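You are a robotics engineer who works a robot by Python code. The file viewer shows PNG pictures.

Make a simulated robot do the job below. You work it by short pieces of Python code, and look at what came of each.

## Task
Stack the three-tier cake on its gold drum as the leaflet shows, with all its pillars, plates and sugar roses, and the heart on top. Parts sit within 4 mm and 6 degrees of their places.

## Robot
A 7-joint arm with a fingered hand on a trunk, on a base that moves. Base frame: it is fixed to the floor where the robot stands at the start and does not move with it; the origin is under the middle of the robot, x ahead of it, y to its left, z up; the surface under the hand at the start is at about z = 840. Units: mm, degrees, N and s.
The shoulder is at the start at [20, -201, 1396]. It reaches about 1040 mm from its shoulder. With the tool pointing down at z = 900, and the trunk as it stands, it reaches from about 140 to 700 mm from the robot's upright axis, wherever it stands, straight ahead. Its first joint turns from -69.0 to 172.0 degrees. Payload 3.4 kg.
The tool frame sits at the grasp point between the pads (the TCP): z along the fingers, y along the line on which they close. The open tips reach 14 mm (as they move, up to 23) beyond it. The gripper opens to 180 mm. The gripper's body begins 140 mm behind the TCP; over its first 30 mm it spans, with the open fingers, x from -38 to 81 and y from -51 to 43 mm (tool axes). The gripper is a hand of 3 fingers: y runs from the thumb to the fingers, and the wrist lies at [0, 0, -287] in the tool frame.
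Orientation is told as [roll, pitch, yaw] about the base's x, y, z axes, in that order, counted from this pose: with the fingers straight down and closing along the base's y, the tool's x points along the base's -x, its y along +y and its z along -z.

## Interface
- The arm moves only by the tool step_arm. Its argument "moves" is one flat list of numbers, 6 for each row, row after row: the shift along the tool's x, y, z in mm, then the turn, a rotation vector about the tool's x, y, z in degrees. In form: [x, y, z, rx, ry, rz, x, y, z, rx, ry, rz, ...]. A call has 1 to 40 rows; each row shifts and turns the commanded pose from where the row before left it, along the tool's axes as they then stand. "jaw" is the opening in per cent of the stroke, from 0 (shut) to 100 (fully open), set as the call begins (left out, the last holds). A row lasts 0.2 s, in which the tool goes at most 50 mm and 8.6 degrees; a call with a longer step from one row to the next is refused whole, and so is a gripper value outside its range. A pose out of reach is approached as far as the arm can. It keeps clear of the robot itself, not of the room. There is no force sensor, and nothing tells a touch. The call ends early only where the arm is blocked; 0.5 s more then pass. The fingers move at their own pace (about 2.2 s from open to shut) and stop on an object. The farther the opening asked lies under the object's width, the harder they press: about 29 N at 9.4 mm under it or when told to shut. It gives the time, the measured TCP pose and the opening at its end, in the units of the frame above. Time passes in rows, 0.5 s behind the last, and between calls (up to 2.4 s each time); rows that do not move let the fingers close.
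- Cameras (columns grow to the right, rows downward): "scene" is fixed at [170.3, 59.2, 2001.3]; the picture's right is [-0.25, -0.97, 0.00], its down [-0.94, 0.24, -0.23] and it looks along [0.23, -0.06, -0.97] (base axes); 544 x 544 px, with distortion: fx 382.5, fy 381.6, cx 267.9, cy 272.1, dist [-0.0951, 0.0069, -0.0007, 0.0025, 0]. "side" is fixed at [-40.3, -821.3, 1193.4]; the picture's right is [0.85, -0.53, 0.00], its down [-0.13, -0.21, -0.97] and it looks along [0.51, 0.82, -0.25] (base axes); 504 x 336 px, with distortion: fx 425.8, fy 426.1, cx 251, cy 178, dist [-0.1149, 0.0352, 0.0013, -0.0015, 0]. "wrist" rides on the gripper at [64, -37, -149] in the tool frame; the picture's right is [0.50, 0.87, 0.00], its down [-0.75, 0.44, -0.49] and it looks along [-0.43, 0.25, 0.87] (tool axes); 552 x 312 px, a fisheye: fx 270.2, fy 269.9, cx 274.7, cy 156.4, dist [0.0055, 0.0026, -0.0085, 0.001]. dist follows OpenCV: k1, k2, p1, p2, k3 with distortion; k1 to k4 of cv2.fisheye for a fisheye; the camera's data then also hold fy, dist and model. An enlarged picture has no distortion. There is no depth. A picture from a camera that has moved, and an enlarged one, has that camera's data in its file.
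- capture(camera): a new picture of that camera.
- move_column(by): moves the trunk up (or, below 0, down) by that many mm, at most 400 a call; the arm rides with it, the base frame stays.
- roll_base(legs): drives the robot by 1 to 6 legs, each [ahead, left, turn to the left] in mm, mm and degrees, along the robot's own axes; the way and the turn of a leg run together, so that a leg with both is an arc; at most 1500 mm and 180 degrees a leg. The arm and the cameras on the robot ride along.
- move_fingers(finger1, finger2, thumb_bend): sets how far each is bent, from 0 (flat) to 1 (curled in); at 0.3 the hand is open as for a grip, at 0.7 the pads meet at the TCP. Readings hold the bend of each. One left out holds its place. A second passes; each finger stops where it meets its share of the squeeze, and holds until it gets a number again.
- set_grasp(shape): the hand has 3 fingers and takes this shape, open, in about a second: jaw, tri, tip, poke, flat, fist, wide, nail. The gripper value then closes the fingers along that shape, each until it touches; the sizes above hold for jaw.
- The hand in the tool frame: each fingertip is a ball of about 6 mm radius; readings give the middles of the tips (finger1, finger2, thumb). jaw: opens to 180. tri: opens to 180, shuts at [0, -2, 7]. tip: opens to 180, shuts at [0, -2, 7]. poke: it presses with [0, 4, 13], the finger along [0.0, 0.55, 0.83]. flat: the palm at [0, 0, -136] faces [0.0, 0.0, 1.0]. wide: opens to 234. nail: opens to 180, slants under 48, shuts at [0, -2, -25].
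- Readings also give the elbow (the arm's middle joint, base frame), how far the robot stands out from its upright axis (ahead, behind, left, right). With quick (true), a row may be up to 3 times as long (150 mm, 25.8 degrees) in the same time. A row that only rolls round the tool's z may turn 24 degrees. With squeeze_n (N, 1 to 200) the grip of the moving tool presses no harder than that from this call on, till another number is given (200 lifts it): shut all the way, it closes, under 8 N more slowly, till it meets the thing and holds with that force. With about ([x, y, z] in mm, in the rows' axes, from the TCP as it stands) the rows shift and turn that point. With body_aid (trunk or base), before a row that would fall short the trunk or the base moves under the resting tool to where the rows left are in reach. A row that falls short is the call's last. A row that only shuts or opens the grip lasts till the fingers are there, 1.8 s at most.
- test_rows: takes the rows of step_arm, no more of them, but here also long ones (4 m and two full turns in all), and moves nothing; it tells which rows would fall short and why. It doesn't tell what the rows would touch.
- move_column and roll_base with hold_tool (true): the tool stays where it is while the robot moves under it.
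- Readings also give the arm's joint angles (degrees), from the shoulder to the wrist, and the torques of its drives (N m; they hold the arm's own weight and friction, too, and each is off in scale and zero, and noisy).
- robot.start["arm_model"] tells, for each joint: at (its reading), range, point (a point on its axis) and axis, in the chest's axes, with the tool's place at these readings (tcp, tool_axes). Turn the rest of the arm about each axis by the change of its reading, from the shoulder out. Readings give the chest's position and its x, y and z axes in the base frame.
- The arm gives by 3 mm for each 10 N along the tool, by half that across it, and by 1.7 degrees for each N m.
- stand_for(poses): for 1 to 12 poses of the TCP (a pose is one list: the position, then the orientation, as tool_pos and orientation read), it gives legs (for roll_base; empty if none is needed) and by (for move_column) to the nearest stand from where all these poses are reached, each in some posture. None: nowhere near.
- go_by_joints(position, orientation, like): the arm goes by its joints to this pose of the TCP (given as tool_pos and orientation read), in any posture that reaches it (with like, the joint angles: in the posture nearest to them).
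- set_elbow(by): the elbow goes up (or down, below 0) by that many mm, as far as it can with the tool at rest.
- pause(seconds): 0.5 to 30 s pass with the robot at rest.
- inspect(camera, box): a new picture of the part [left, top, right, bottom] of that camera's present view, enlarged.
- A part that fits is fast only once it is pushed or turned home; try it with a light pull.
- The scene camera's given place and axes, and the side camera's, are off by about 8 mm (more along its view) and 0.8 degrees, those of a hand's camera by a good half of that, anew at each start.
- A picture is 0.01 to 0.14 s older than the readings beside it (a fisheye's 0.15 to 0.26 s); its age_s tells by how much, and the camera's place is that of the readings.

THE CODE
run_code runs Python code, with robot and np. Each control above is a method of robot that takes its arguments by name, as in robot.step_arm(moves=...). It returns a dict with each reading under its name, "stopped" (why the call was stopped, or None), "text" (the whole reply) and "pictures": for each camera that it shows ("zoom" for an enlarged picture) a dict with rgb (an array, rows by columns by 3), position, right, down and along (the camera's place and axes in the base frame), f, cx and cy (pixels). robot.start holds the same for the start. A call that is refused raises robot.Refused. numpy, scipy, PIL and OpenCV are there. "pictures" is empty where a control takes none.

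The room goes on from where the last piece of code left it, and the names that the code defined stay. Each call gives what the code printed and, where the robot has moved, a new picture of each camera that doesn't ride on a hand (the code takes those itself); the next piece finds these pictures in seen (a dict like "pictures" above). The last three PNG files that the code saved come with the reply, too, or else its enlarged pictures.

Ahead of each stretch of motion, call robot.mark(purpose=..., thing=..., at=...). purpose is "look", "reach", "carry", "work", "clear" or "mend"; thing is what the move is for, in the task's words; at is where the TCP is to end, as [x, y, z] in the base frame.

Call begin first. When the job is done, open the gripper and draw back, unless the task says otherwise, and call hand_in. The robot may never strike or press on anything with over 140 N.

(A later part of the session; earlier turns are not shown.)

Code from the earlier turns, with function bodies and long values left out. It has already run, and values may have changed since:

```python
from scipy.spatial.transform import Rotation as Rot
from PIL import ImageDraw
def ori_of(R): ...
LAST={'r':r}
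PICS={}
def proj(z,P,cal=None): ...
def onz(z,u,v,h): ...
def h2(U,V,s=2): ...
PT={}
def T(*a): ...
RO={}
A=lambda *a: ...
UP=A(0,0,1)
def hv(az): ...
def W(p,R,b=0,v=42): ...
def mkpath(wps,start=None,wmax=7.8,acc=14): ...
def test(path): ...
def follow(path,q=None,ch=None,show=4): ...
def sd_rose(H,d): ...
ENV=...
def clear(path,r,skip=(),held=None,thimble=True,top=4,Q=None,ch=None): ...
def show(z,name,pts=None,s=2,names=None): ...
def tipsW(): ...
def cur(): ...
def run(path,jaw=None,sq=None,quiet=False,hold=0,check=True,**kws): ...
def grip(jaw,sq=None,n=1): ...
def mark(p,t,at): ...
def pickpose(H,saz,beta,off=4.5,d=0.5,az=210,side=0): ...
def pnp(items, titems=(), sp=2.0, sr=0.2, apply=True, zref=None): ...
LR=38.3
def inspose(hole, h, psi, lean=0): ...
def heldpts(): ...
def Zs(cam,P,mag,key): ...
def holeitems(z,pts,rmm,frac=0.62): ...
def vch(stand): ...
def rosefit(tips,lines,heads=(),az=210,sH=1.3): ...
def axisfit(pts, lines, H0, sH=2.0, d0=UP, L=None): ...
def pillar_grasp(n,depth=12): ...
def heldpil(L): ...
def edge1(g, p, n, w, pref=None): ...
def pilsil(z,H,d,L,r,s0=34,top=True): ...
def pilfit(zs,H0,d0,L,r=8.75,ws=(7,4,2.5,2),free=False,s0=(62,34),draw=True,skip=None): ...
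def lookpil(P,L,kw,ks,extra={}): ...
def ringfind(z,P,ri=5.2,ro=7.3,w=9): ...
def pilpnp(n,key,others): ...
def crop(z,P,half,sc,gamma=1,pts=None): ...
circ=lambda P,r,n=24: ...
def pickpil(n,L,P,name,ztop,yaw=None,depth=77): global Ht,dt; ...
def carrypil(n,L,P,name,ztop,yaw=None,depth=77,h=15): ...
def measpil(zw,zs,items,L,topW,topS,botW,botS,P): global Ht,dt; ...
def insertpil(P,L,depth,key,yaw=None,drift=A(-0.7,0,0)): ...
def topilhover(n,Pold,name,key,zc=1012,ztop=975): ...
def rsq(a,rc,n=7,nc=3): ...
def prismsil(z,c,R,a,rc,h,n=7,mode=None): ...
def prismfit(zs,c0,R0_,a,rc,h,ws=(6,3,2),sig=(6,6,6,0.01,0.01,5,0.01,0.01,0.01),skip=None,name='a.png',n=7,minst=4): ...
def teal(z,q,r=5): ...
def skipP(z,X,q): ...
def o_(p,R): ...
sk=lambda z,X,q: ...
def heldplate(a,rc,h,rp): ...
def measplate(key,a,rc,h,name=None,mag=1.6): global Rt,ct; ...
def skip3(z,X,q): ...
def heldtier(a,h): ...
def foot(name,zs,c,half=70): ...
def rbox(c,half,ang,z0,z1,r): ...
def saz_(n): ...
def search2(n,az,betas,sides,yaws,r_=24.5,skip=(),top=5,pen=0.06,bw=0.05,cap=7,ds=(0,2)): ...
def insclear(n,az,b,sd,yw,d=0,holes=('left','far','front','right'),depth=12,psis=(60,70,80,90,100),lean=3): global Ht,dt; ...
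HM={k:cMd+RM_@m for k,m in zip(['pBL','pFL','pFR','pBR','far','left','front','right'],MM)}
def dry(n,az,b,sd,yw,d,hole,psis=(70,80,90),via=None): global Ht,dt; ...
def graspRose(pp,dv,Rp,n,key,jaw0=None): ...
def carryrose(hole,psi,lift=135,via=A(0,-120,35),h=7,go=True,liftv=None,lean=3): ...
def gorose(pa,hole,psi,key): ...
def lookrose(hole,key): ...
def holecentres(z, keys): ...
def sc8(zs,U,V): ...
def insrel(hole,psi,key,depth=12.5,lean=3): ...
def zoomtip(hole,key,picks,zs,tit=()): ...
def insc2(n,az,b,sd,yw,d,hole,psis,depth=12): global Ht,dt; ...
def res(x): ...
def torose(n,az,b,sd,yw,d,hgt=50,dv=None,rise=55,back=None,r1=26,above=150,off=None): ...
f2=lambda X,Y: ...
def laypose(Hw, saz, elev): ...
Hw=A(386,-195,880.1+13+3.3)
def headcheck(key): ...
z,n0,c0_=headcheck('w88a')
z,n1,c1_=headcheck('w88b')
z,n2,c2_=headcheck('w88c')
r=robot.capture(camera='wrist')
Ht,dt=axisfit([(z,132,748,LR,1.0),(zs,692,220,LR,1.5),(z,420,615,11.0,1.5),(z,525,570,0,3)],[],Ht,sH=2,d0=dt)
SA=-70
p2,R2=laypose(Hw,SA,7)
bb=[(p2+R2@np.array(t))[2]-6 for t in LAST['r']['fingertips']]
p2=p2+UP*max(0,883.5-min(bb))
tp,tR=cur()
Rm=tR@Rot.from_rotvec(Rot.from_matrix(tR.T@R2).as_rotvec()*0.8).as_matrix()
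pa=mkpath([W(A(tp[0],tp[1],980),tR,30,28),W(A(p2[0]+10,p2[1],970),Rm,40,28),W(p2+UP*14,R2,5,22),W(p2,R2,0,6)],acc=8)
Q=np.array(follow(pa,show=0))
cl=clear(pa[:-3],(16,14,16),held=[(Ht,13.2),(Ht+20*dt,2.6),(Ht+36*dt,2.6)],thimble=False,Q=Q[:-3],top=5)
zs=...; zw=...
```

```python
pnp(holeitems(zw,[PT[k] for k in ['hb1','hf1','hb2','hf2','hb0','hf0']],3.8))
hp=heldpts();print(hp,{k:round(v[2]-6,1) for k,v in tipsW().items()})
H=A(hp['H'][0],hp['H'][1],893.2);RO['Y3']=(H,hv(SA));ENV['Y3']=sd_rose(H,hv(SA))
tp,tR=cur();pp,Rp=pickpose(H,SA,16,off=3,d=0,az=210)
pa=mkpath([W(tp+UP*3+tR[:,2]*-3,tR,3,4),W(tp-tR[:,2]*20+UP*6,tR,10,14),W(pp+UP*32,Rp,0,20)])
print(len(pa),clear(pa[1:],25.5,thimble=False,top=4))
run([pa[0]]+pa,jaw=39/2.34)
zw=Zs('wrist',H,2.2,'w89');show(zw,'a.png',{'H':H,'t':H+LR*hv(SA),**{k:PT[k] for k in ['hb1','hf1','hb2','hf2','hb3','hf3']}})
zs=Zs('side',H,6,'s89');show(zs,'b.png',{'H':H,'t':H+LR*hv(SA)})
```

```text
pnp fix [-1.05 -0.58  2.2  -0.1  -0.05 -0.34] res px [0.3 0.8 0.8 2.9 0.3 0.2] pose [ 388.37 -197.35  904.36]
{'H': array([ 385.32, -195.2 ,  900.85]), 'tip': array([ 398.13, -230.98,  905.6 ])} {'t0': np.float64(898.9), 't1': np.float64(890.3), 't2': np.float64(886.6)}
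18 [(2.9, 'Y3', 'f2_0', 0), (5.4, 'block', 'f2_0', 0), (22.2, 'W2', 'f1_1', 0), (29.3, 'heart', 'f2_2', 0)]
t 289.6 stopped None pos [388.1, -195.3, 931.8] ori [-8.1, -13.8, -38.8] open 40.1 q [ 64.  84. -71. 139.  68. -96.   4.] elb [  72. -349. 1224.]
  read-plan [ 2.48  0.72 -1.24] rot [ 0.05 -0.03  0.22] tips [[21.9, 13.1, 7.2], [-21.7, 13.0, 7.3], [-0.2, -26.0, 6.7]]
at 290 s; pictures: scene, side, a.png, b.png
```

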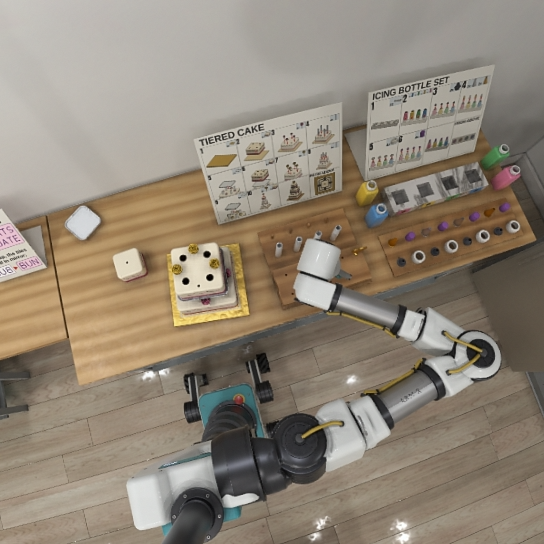

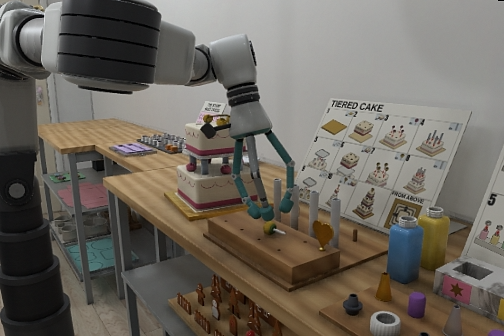

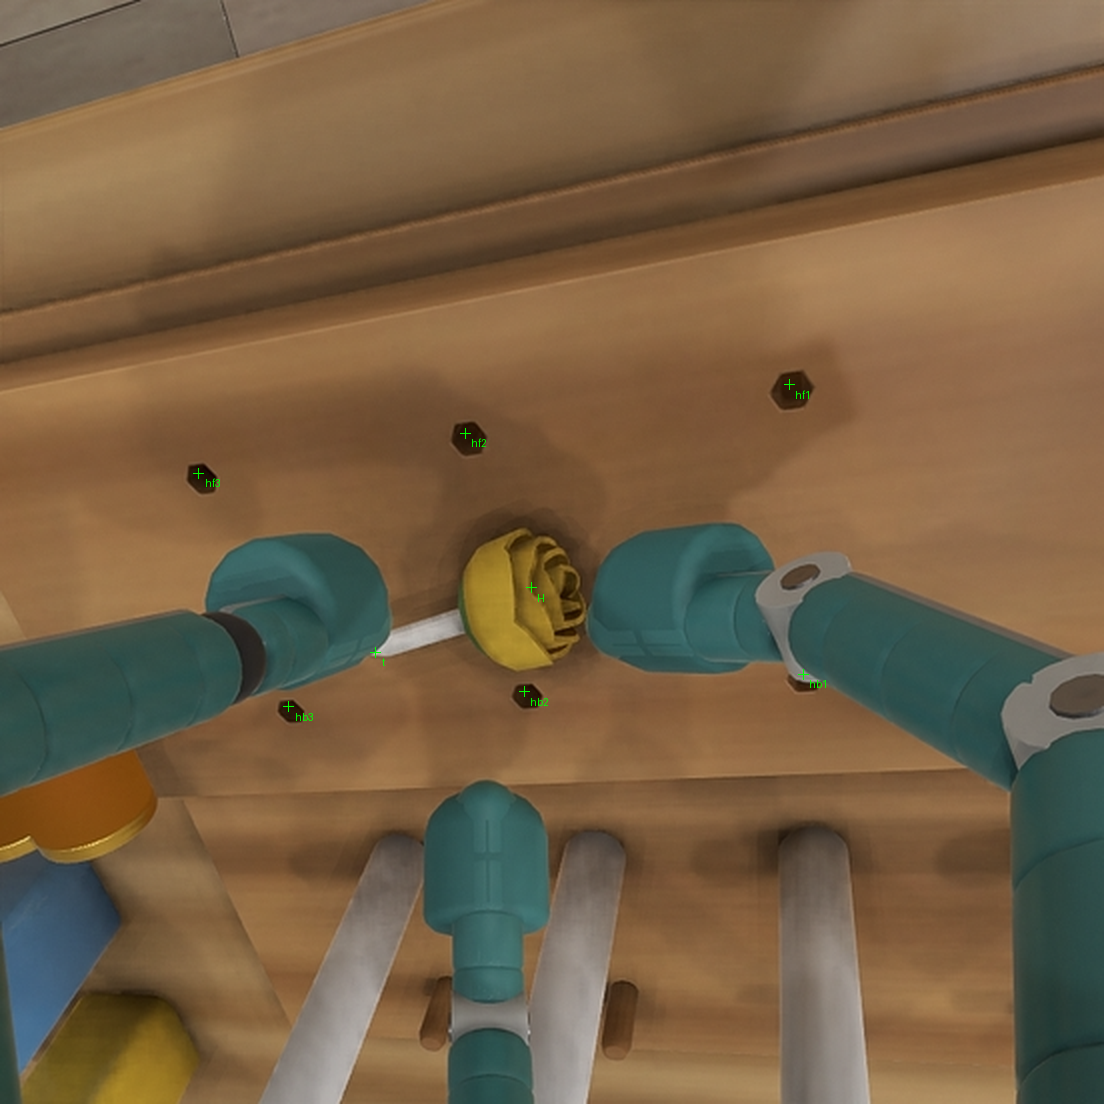

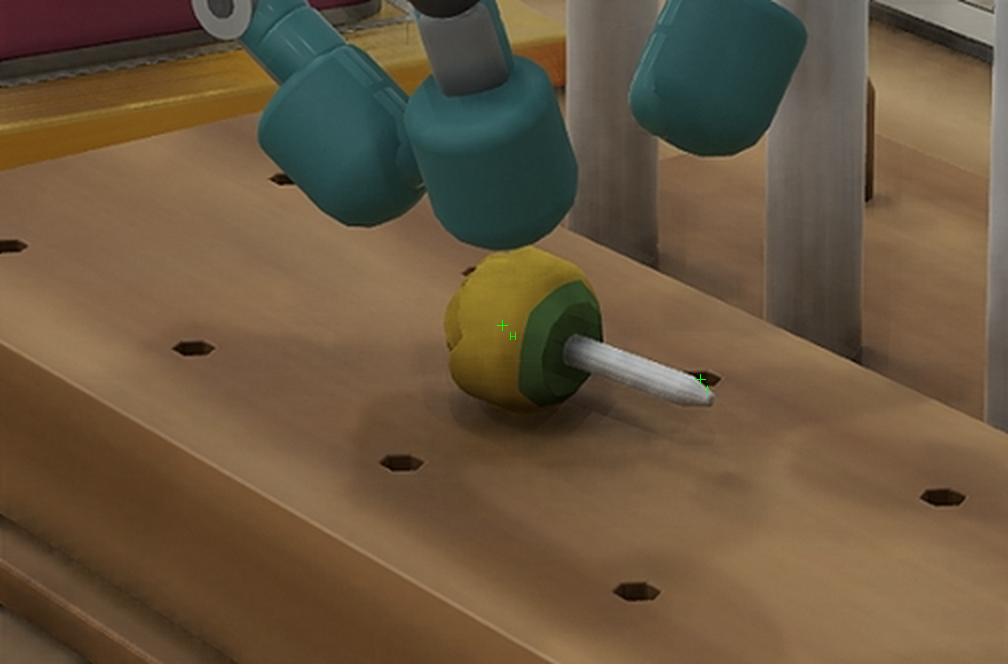

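```python
import inspect as _i
print({k:np.round(v,1) for k,v in PT.items()})
zw=PICS['w89'];zs=PICS['s89']
show(zw,'a.png',{k:v for k,v in PT.items() if k[0]=='h'});show(zs,'b.png',{'H':RO['Y3'][0]})
print(cur(), pp, Rp)
```

```text
{'B0': array([547.5, -78.6, 967.9]), 'B1': array([ 550. , -138.5,  967.9]), 'B2': array([ 552.5, -198.6,  967.9]), 'B3': array([ 555.1, -258.3,  967.9]), 'MpB': array([623.9, 512.2, 910. ]), 'MpF': array([538.3, 531.9, 910. ]), 'MpL': array([591. , 564.8, 910. ]), 'MpR': array([571.2, 479.3, 909.9]), 'MrBL': array([622. , 547.7, 910. ]), 'MrBR': array([606.7, 481.3, 910. ]), 'MrFL': array([556.7, 568. , 908.2]), 'MrFR': array([540.5, 496.6, 910. ]), 'Sh': array([568. , 367.8, 900.1]), 'TpBL': array([429.4, 508.1, 920. ]), 'TpBR': array([437.6, 414.3, 919.9]), 'TpFL': array([335.7, 500. , 920. ]), 'TpFR': array([343.9, 406.1, 919.9]), 'TrB': array([453.5, 463. , 920. ]), 'TrF': array([319.9, 451.4, 920. ]), 'TrL': array([380.9, 524.1, 920. ]), 'TrR': array([392.6, 390.4, 920. ]), 'W0': array([487.8, -81.2, 948. ]), 'W1': array([ 490.2, -141.2,  948. ]), 'W2': array([ 492.7, -201.2,  948. ]), 'W3': array([ 495.1, -260.9,  948. ]), 'blkBL': array([436.9, -47.5, 878.6]), 'blkBR': array([ 447.6, -328.1,  880.1]), 'blkFL': array([326.6, -53.5, 880.1]), 'blkFR': array([ 338.5, -332.6,  880.1]), 'hb0': array([412.9, -84.3, 880.1]), 'hb1': array([ 415.4, -144.2,  880.1]), 'hb2': array([ 417.9, -204.2,  880.1]), 'hb3': array([ 420.5, -264.1,  880.1]), 'hf0': array([353. , -86.8, 880. ]), 'hf1': array([ 355.5, -146.8,  880.1]), 'hf2': array([ 358. , -206.7,  880.1]), 'hf3': array([ 360.6, -266.6,  880.1]), 'j1d': array([ 312.9, -453.8, 1189.8]), 'j1m': array([ 326.3, -462.4, 1238.3]), 'oBL': array([554.7, 234.6, 852.4]), 'oBR': array([535.9,  53.3, 852.4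]), 'oFL': array([373.4, 253. , 852.3]), 'oFR': array([355. ,  72.6, 852.3]), 'trayBR': array([ 587.6, -326.4,  847.2]), 'trayFL': array([316.6, -49. , 847.2]), 'trayFR': array([ 329.2, -337.7,  847.2]), 'j2d': array([481.4, 157.3, 951.3]), 'j2m': array([469.2, 170.8, 998.1]), 'UpFL': array([291.9, 435.7, 919.9]), 'UpBL': array([385.4, 444.2, 920. ]), 'UpBR': array([393.9, 350.2, 919.9]), 'UpFR': array([300.2, 341.9, 919.9]), 'UrL': array([337. , 459.7, 919.9]), 'UrB': array([409.7, 398.8, 919.9]), 'UrR': array([348.8, 326.1, 920. ]), 'UrF': array([276.1, 386.8, 920. ]), 'tBL': array([507.6, 194.5, 974.9]), 'dFR': array([329.9,  52.6, 852.4]), 'dFL': array([352.9, 278.1, 852.4])}
(array([ 387.36, -195.74,  931.42]), array([[-0.76,  0.65,  0.1 ],
       [ 0.61,  0.75, -0.26],
       [-0.24, -0.14, -0.96]])) [ 385.62 -196.02  901.04] [[-0.75  0.65  0.09]
 [ 0.61  0.75 -0.26]
 [-0.24 -0.14 -0.96]]
at 290 s; pictures: a.png, b.png
```

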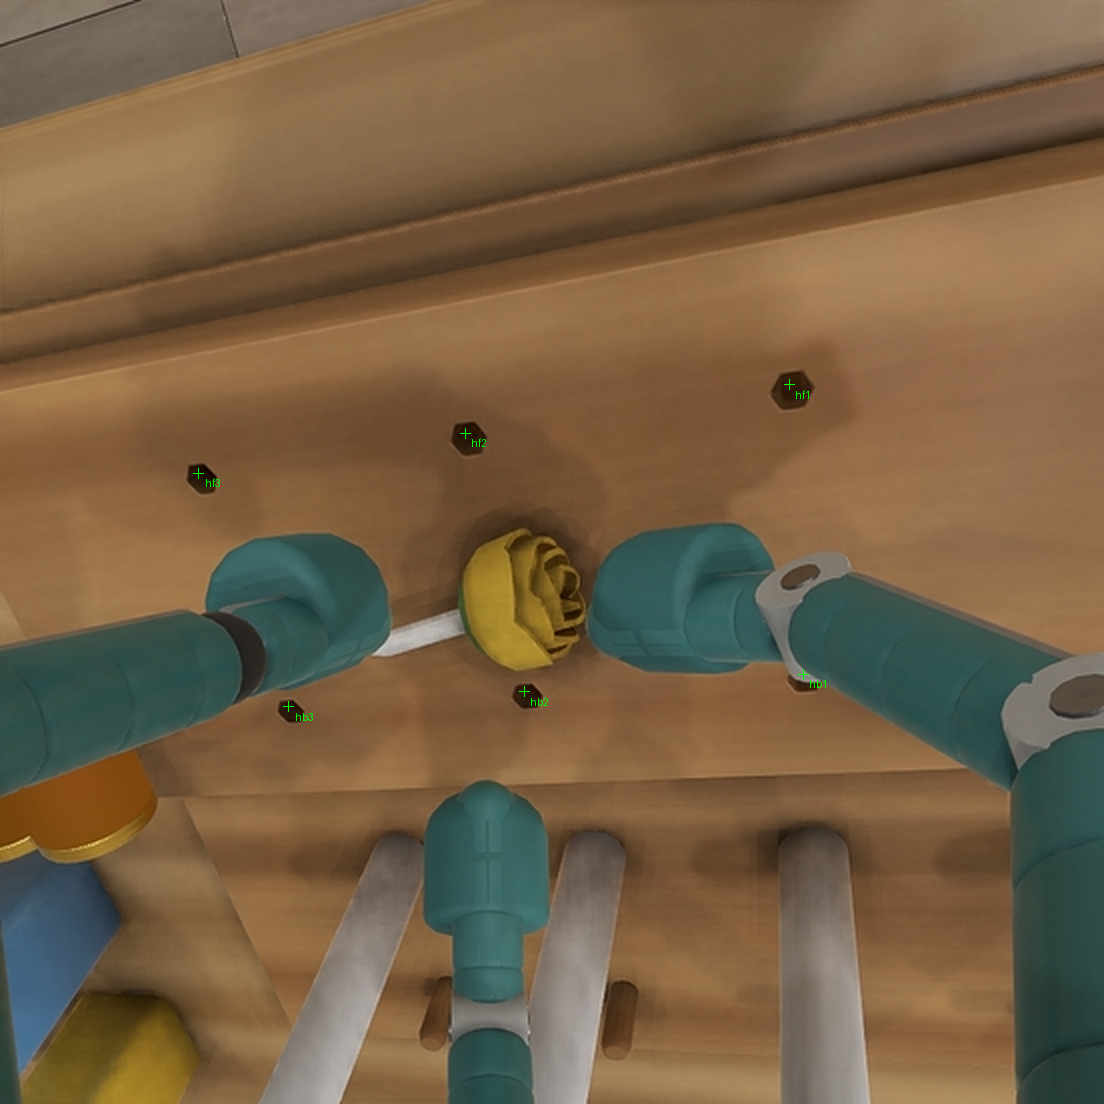

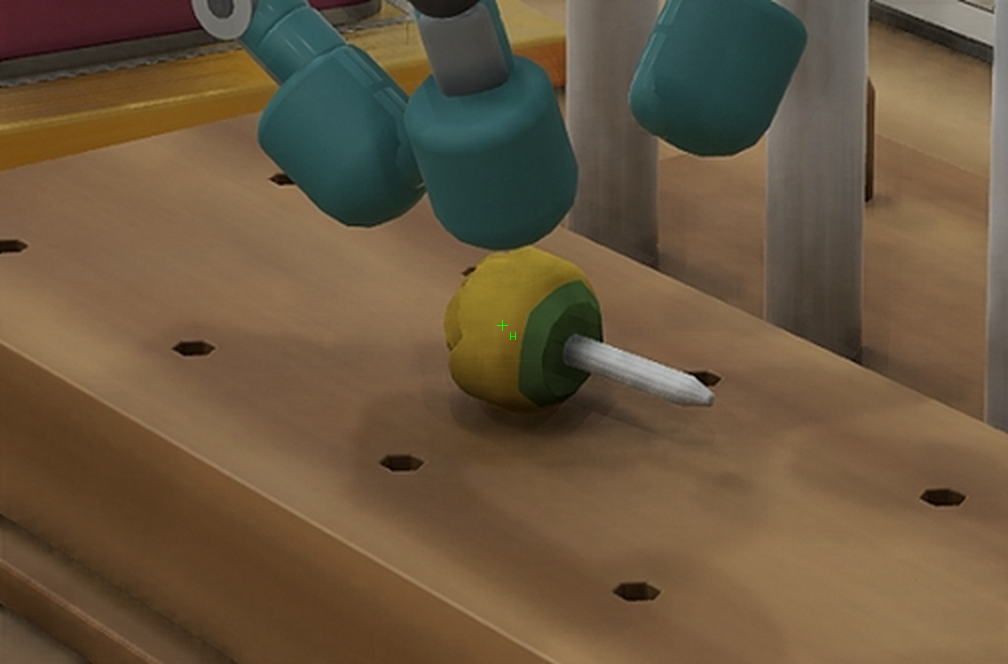

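```python
pnp([(zw,PT[k],*h2(U,V)) for k,U,V in [('hf1',793,390),('hf2',469,438),('hf3',202,478),('hb2',527,696),('hb3',292,711)]],sp=3,sr=0.25)
print(cur()[0])
Hh=T(('w89',523,598),('s89',524,331));print('head',Hh)
tip=T(('w89',372,647),('s89',713,398));print('tip',tip)
sb=T(('w89',463,620),('s89',570,352));print('sb',sb)
print(onz(zw,*h2(523,598),893.2),onz(zs,*h2(524,331),893.2))
d=tip[0]-sb[0];print(np.degrees(np.arctan2(d[1],d[0])),d)
d=tip[0]-Hh[0];print(np.degrees(np.arctan2(d[1],d[0])),d,np.linalg.norm(d))
show(zs,'b.png',{k:PT[k] for k in ['hf1','hf2','hf3','hb2','hb3']})
```

```text
pnp fix [-0.94 -0.62 -0.29  0.01  0.02 -0.05] res px [0.  0.1 0.  0.2 0.2] pose [ 386.41 -196.36  931.12]
[ 386.41 -196.36  931.12]
head (array([ 387.13, -198.05,  892.62]), array([0.4, 0.4]))
tip (array([ 398.29, -233.91,  890.53]), array([0.7, 0.7]))
sb (array([ 389.21, -210.27,  893.52]), array([1.1, 1.1]))
[ 386.36 -197.69  893.2 ] [ 386.96 -198.94  893.2 ]
-68.99062537430251 [  9.08 -23.64  -2.99]
-72.70181685415429 [ 11.17 -35.86  -2.1 ] 37.616544076464855
at 290 s; pictures: b.png
```

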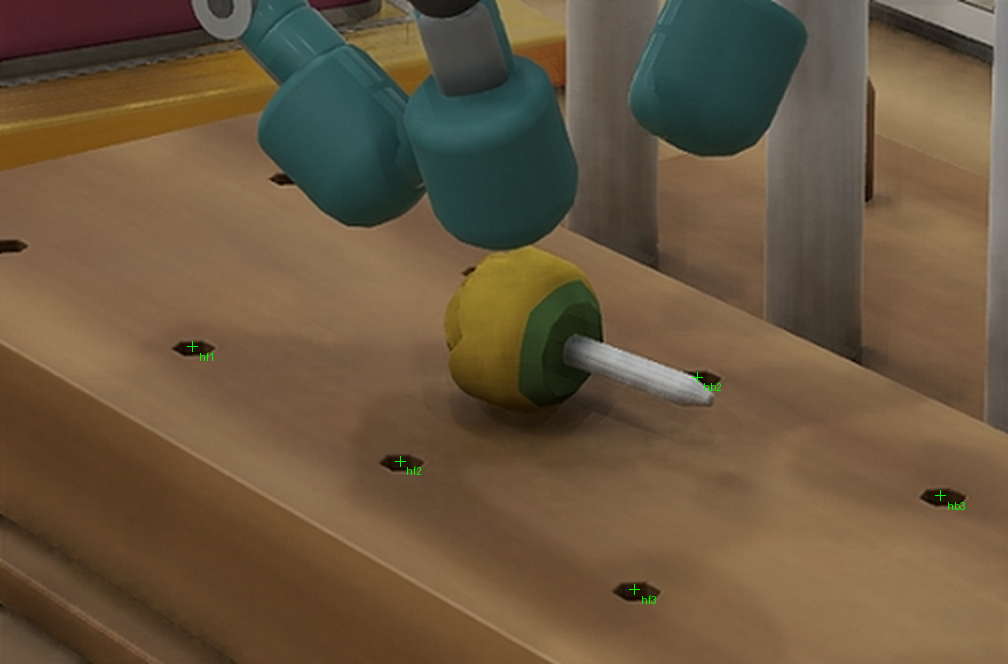

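```python
RO['Y3']=(A(386.6,-197.9,893.1),hv(-72))
pp,Rp=pickpose(RO['Y3'][0],-72,16,off=3,az=210)
print(pp, clear([(pp+UP*s,Rp) for s in range(0,30,3)],26,thimble=False,skip=('Y3',),top=5))
mark('mend','sugar rose',pp)
run(mkpath([W(pp+UP*20,Rp,6,12),W(pp,Rp,0,9)]),check=False)
grip(0,8)
zw=Zs('wrist',RO['Y3'][0]+RO['Y3'][1]*12,4,'w90');zs=Zs('side',RO['Y3'][0]+RO['Y3'][1]*10,6,'s90')
pts={'H':RO['Y3'][0],'tip':RO['Y3'][0]+LR*RO['Y3'][1]};show(zw,'a.png',pts);show(zs,'b.png',pts)
```

```text
[ 386.91 -198.86  900.46] [(-0.1, 'block', 'f0_0', 0), (32.5, 'tray', 'f0_0', 0), (38.4, 'W2', 'f1_1', 0), (39.6, 'table', 'f0_0', 0), (59.0, 'W1', 'f1_2', 0)]
t 291.0 stopped None pos [387.4, -198.3, 900.8] ori [-8.1, -13.7, -40.9] open 40.1 q [ 67.  84. -80. 138.  64. -92.   7.] elb [  77. -345. 1219.]
  read-plan [0.49 0.56 0.34] rot [0.12 0.05 0.12] tips [[21.9, 13.1, 7.2], [-21.7, 13.0, 7.3], [-0.2, -26.0, 6.7]]
grip: t 292.5 open 22.2 tips [[15.7, 10.3, 6.7], [-14.0, 8.3, 7.3], [0.1, -12.9, 6.8]] pos [387.3, -198.3, 900.6] None
at 293 s; pictures: scene, side, a.png, b.png
```

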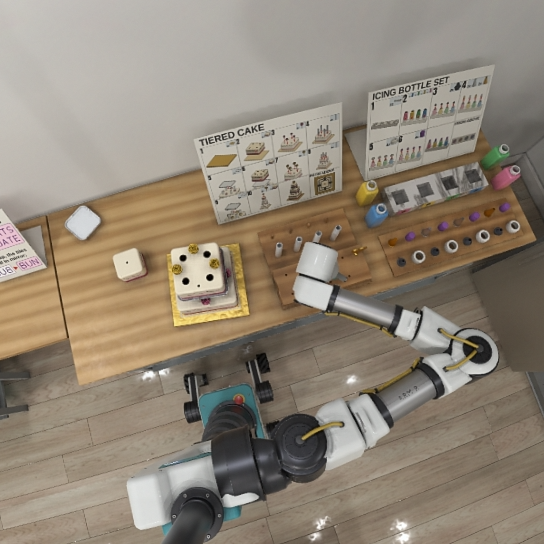

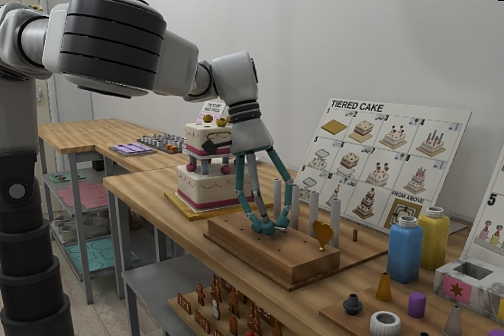

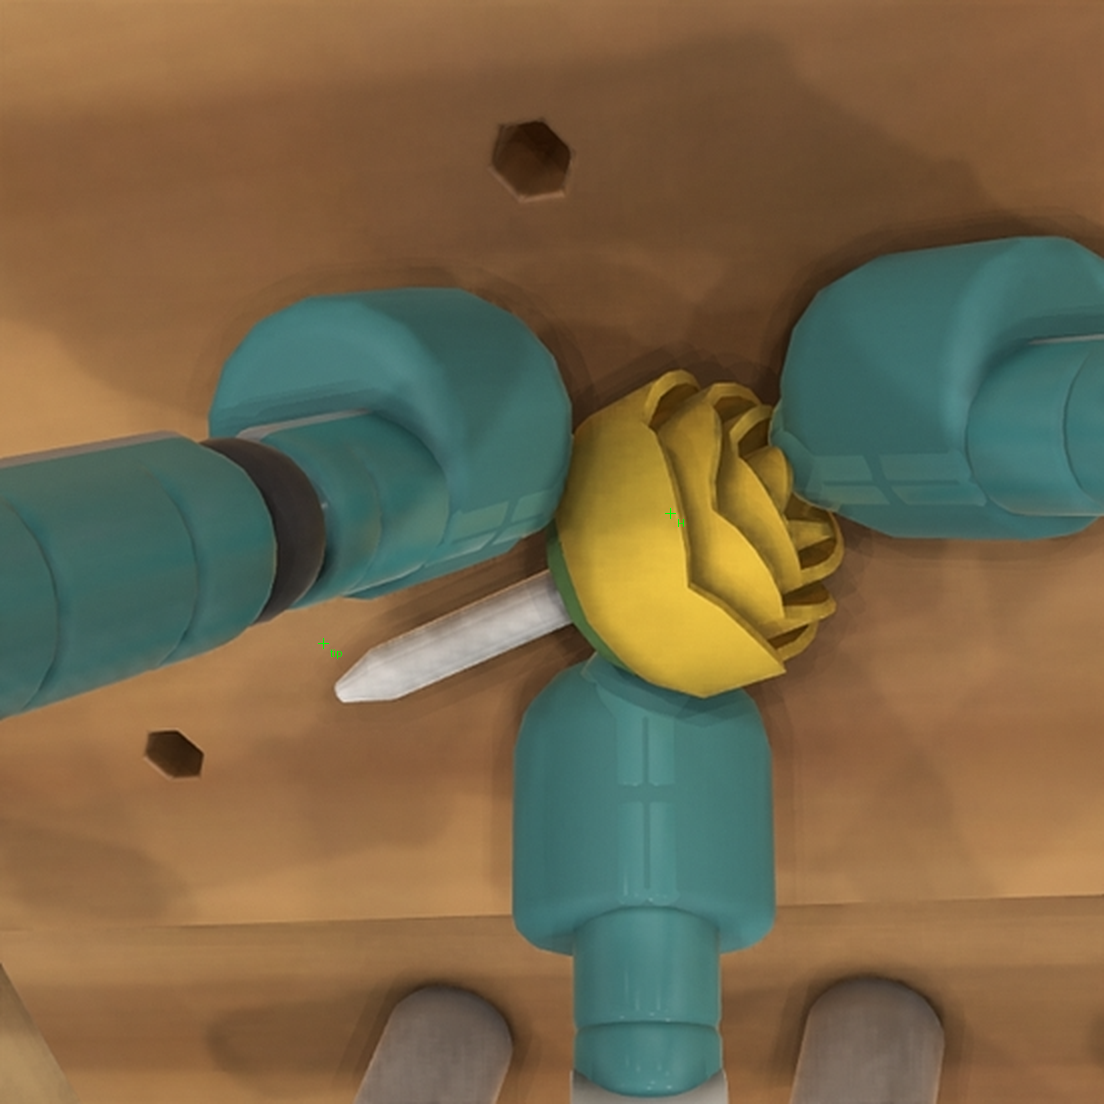

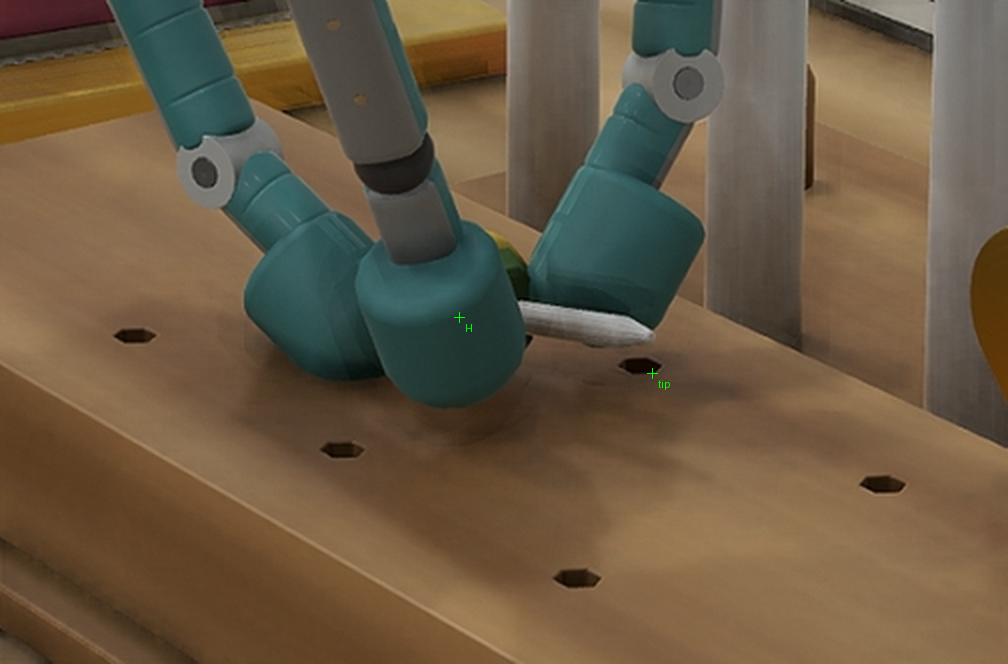

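```python
pnp([(zw,PT[k],*h2(U,V)) for k,U,V in [('hf2',532,160),('hb3',174,754)]],sp=1.0,sr=0.1)
zs['pose']=cur()
print('old',Ht,dt)
Ht,dt=rosefit([(zw,341,690),(zs,653,337)],[(zw,560,597),(zw,450,645),(zs,528,317)],heads=[(zw,695,535)])
print(heldpts())
ft=np.array(LAST['r']['fingertips']);print('tips rel head',ft-Ht,np.linalg.norm(ft-Ht,axis=1),'along stem',(ft-Ht)@dt)
pts={**heldpts(),**tipsW()};show(zw,'a.png',pts);show(zs,'b.png',pts)
```

```text
pnp fix [-1.11  0.64  0.23 -0.01 -0.01  0.07] res px [0.3 0.4] pose [ 386.01 -198.06  900.77]
old [ 2.22 -0.61  4.57] [-0.48 -0.63 -0.61]
head [2.24 3.72 5.3 ] az 208.5 pitch 11.8 tip [-30.7  -14.17  13.14] res [ 0.   1.1 -1.3  1.2 -0.1  0.4  0.2  0.2 -0.  -0.8  1.4 -0.5]
{'H': array([ 387.32, -195.31,  894.63]), 'tip': array([ 400.15, -231.29,  897.39])}
tips rel head [[ 13.46   6.58   1.4 ]
 [-16.24   4.58   2.  ]
 [ -2.14 -16.62   1.5 ]] [15.04 16.99 16.83] along stem [-14.36  12.24   9.92]
at 293 s; pictures: a.png, b.png
```

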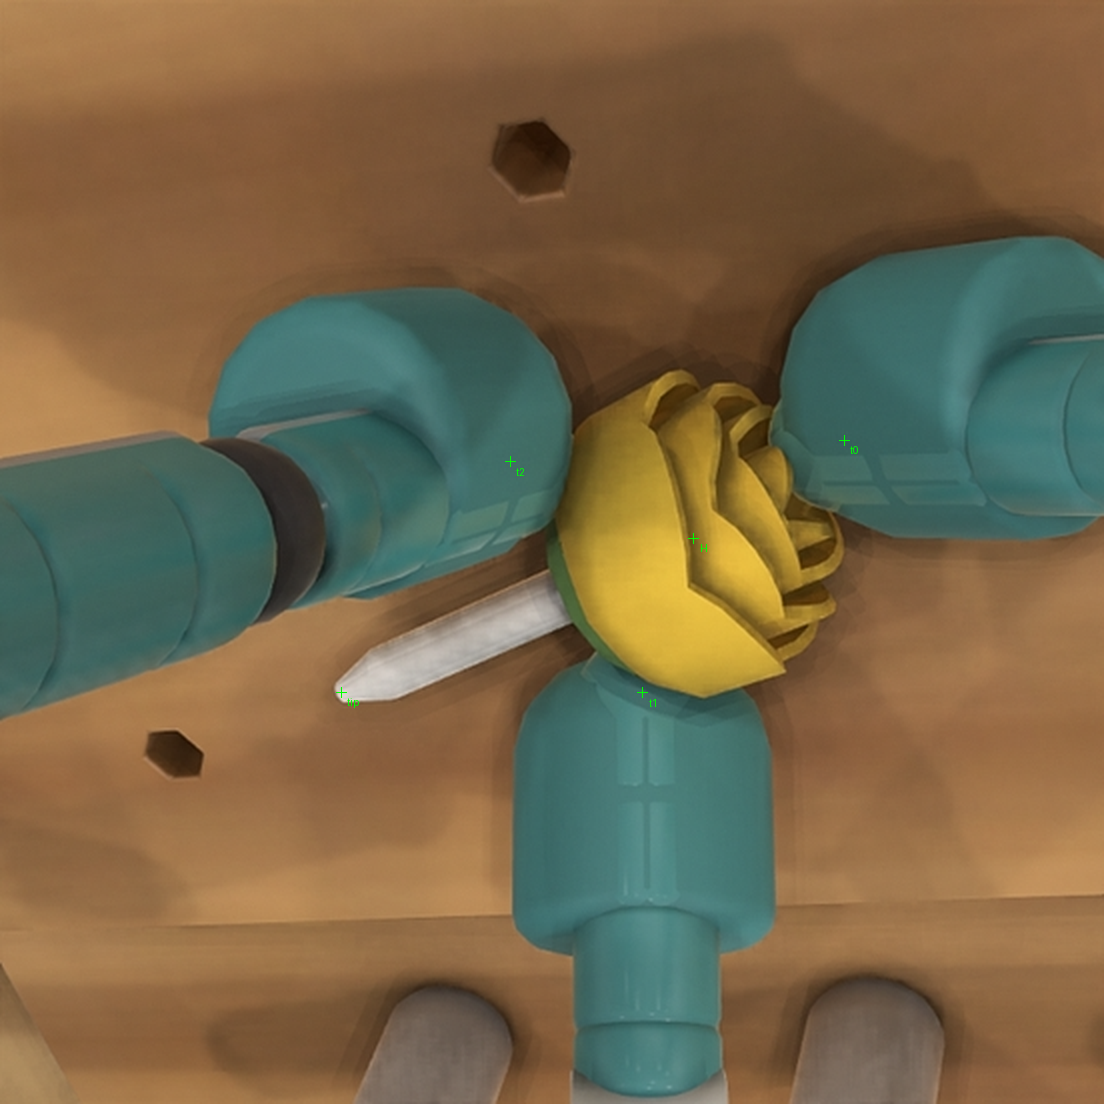

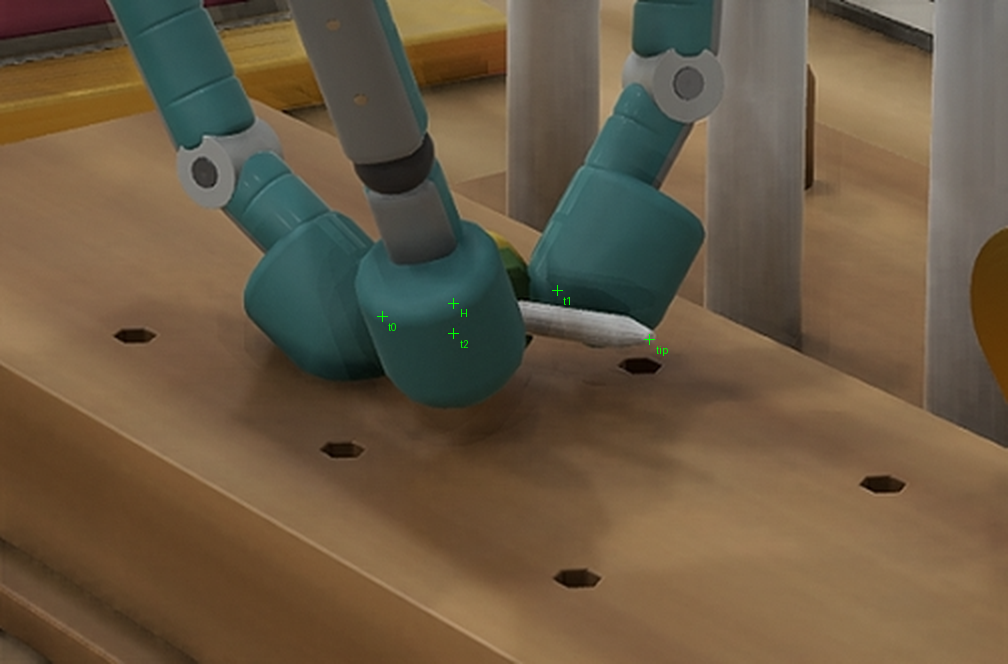

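```python
ENV.pop('Y3',None)
for psi in (100,108,116,124,135,150,180):
  for lean in (3,):
    p2,R2=inspose(HM['front'],-13,psi,lean)
    print(psi,'z',R2[:,2],clear([(p2,R2)],17,thimble=False,top=3),clear([(p2+A(0,0,3),R2)],26,thimble=False,top=3))
pa,cl=carryrose('front',116,via=A(20,-100,40))
print(test(pa))
```

```text
100 z [-0.17  0.95 -0.26] [(-11.5, 'yR', 'f1_1', 0), (-1.3, 'mid', 'f1_1', 0), (36.0, 'yB', 'f1_1', 0)] [(-6.8, 'yR', 'f1_1', 0), (-1.6, 'mid', 'f1_1', 0), (30.7, 'yB', 'f1_1', 0)]
108 z [-0.3   0.92 -0.26] [(-2.3, 'yR', 'f1_1', 0), (-1.3, 'mid', 'f1_1', 0), (28.3, 'yB', 'f1_1', 0)] [(-1.6, 'mid', 'f1_1', 0), (2.1, 'yR', 'f1_1', 0), (23.6, 'yB', 'f1_1', 0)]
116 z [-0.42  0.87 -0.26] [(-1.3, 'mid', 'f1_1', 0), (7.2, 'yR', 'f1_1', 0), (19.4, 'yB', 'f1_1', 0)] [(-1.6, 'mid', 'f1_1', 0), (11.5, 'yR', 'f1_1', 0), (15.1, 'yB', 'f1_1', 0)]
124 z [-0.54  0.8  -0.26] [(-1.3, 'mid', 'f1_1', 0), (9.1, 'yB', 'f1_1', 0), (16.6, 'yR', 'f1_1', 0)] [(-1.6, 'mid', 'f1_1', 0), (5.1, 'yB', 'f1_1', 0), (21.0, 'yR', 'f1_1', 0)]
135 z [-0.68  0.68 -0.26] [(-8.4, 'yB', 'f1_2', 0), (-1.3, 'mid', 'f1_1', 0), (19.5, 'yL', 'f1_1', 0)] [(-10.8, 'yB', 'f1_2', 0), (-1.6, 'mid', 'f1_1', 0), (16.5, 'yL', 'f1_1', 0)]
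150 z [-0.84  0.48 -0.26] [(-15.2, 'yB', 'f1_2', 0), (-1.3, 'mid', 'f1_1', 0), (3.9, 'yR', 'f2_1', 0)] [(-11.6, 'yB', 'f1_2', 0), (-1.6, 'mid', 'f1_1', 0), (3.4, 'yL', 'f1_1', 0)]
180 z [-0.97  0.   -0.26] [(-17.1, 'yL', 'f1_1', 0), (-12.4, 'yR', 'f2_1', 0), (-1.3, 'mid', 'f1_1', 0)] [(-17.3, 'yL', 'f1_1', 0), (-16.8, 'yR', 'f2_1', 0), (-1.6, 'mid', 'f1_1', 0)]
21 [(6.7, 'mid', 'held', 18), (12.8, 'yR', 'f1_1', 18), (23.4, 'yB', 'f1_1', 18), (34.6, 'block', 'held', 0), (35.9, 'yL', 'f1_0', 18)] marg [ 82.  62.  67.   6.  10.   9. 158.] end [ 66.  59. -58. 103. 152. -81. -14.]
every row is in reach
at 293 s; pictures: scene, side
```

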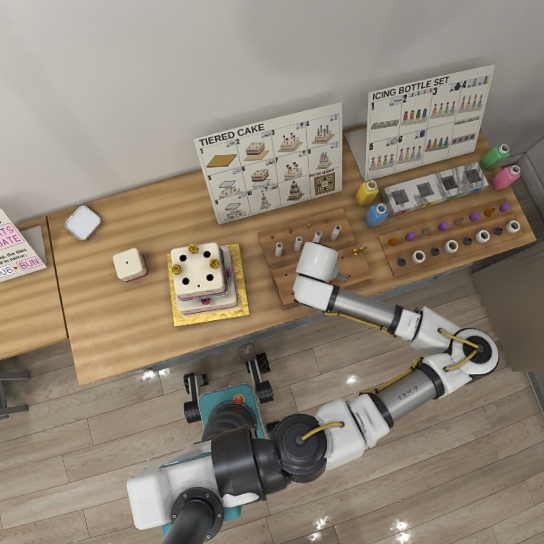

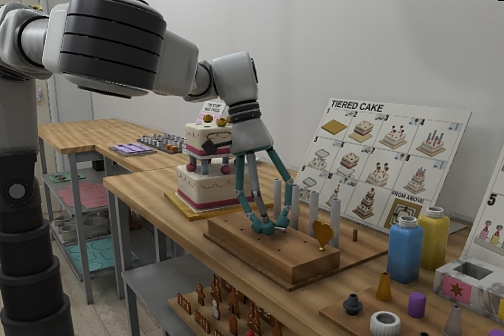

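```python
mark('carry','sugar rose',inspose(HM['front'],-13,117,3)[0])
tp,tR=cur()
r=run(mkpath([W(tp+UP*20,tR,0,12)]),check=False)
z,n,off=headcheck('w91');print(n,off,r['opening'])
ft2=np.array(r['fingertips'])
if n>8000 and np.abs(ft2-ft).max()<1.5:
    pa,cl=carryrose('front',117,lift=125,via=A(20,-100,40))
    if cl[0][0]>4:
        zw,zs=gorose(pa,'front',117,'92')
else: show(z,'a.png',heldpts())
```

```text
t 293.5 stopped None pos [386.7, -200.0, 919.8] ori [-8.1, -13.7, -40.9] open 21.3 q [ 69.  84. -78. 138.  67. -94.   6.] elb [  73. -349. 1222.]
  read-plan [ 0.69 -1.94 -0.97] rot [ 0.07  0.04 -0.04] tips [[16.0, 9.0, 7.1], [-12.6, 7.5, 6.1], [0.1, -12.9, 6.8]]
14866 [2.37 5.07] 21.3
20 [(6.7, 'mid', 'held', 17), (13.8, 'yR', 'f1_1', 17), (22.4, 'yB', 'f1_1', 17), (35.4, 'yL', 'f1_0', 17), (56.3, 'block', 'held', 0)] marg [ 82.  62.  69.   6.  10.   8. 158.] end [ 66.  58. -59. 102. 152. -82. -14.]
t 297.8 stopped None pos [408.0, 153.4, 1090.4] ori [60.7, 58.4, 1.6] open 19.9 q [ 67.  58. -59. 103. 152. -81. -13.] elb [ 222. -278. 1162.]
  read-plan [ 1.07  0.04 -0.68] rot [-0.17  0.24  0.07] tips [[14.9, 10.1, 7.0], [-14.8, 9.2, 7.2], [0.1, -12.9, 6.8]]
at 298 s; pictures: scene, side, a.png, b.png
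```

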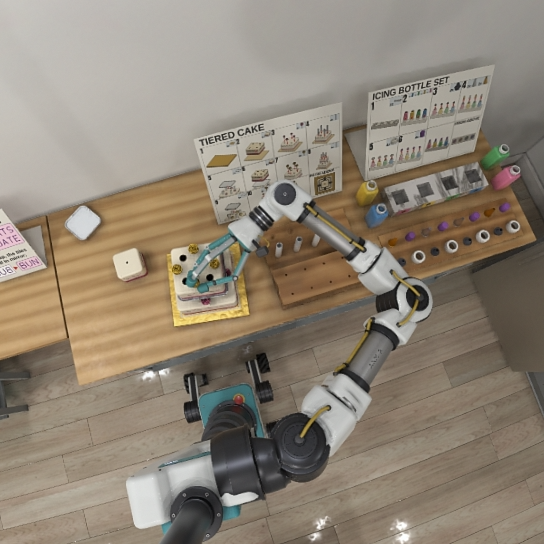

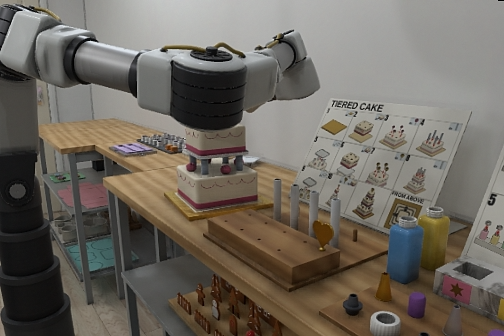

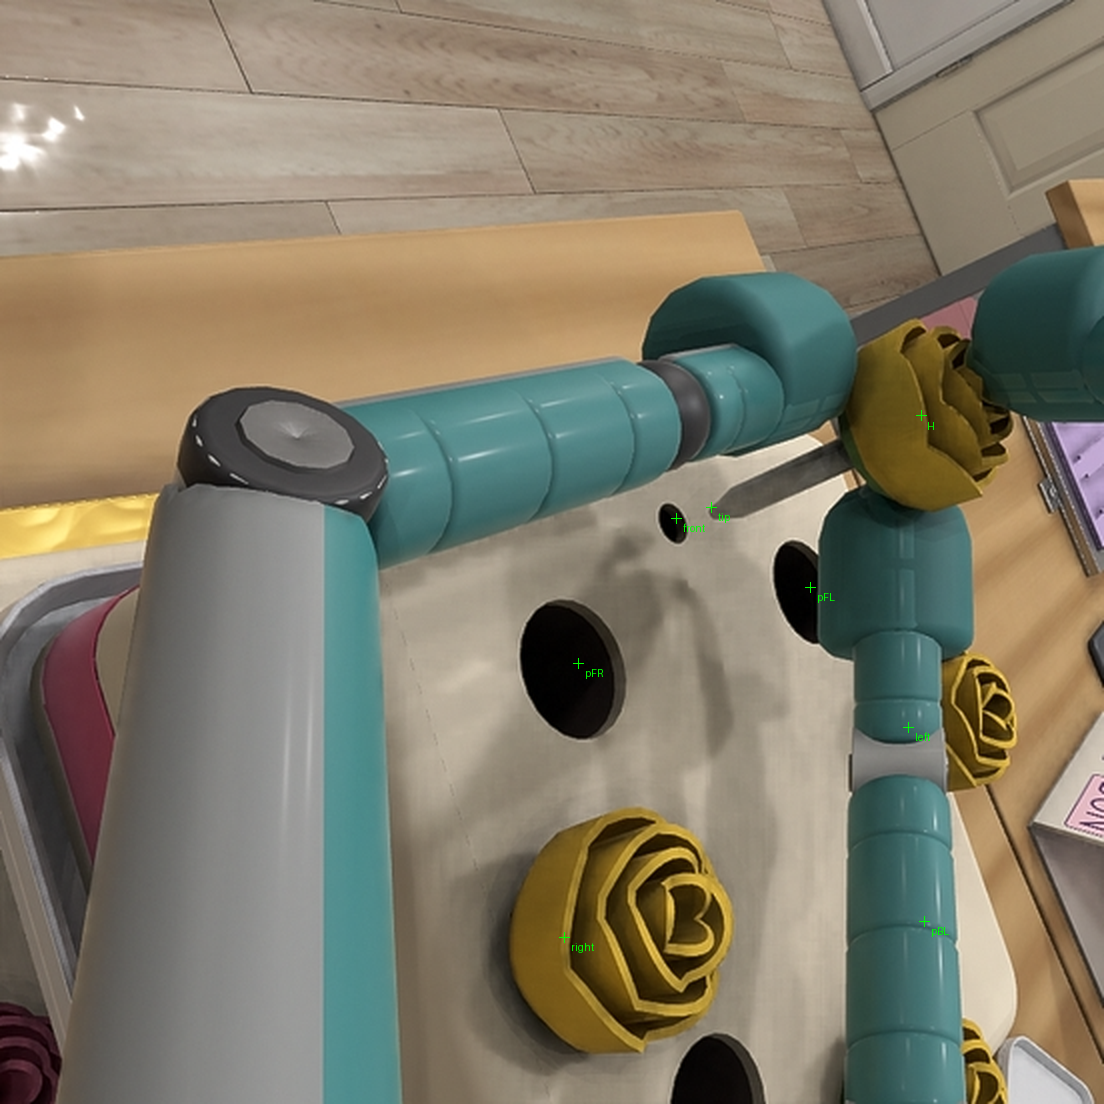

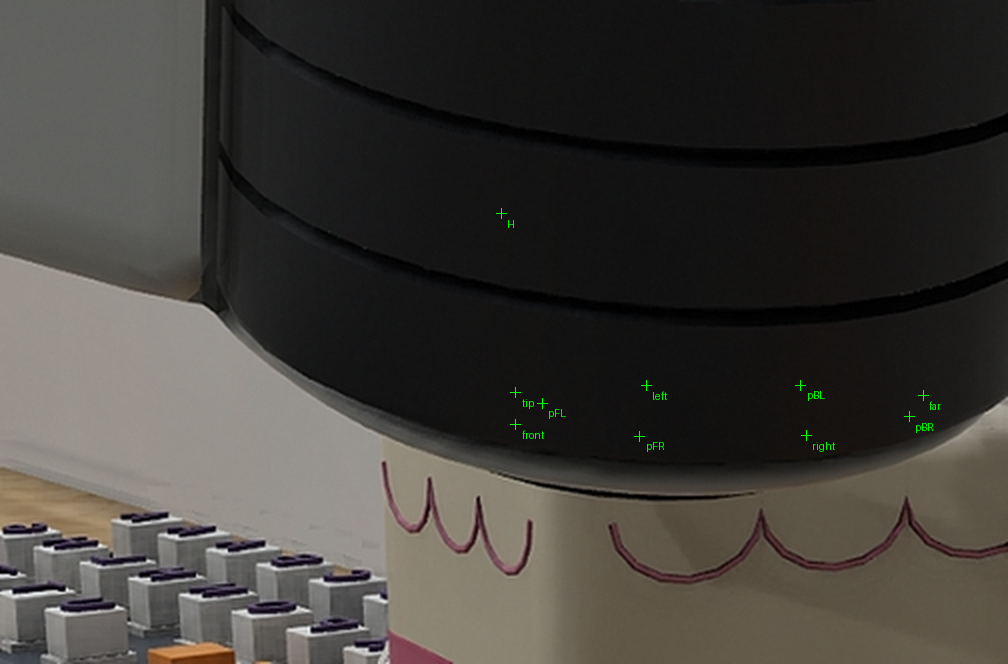

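```python
zw=PICS['w92']
pnp([(zw,HM[k],*h2(U,V)) for k,U,V in [('pFR',573,669),('front',672.5,523)]],sp=1.5,sr=0.2)
z=Zs('wrist',HM['front']+A(0,0,16),6,'w92z');pts={**heldpts(),'hole':HM['front']};show(z,'a.png',pts)
zc=Zs('scene',HM['front']+A(20,-10,20),6,'c92');show(zc,'b.png',{**heldpts(),**HM})
im=show(zw,None);d=ImageDraw.Draw(im)
for k in ['pFR','pFL','pBR']:
    q=(proj(zw,np.array([HM[k]+9.3*hv(a) for a in range(0,361,10)]))+.5)*2-.5
    for u,v in q: d.ellipse([u-1,v-1,u+1,v+1],fill=(0,255,0))
im.crop((450,450,1000,1104)).resize((1100,1308)).save('c.png')
```

```text
pnp fix [-0.45  0.67  0.64 -0.01 -0.    0.02] res px [0.1 0.1] pose [ 407.17  154.5  1091.53]
at 298 s; pictures: a.png, b.png, c.png
```

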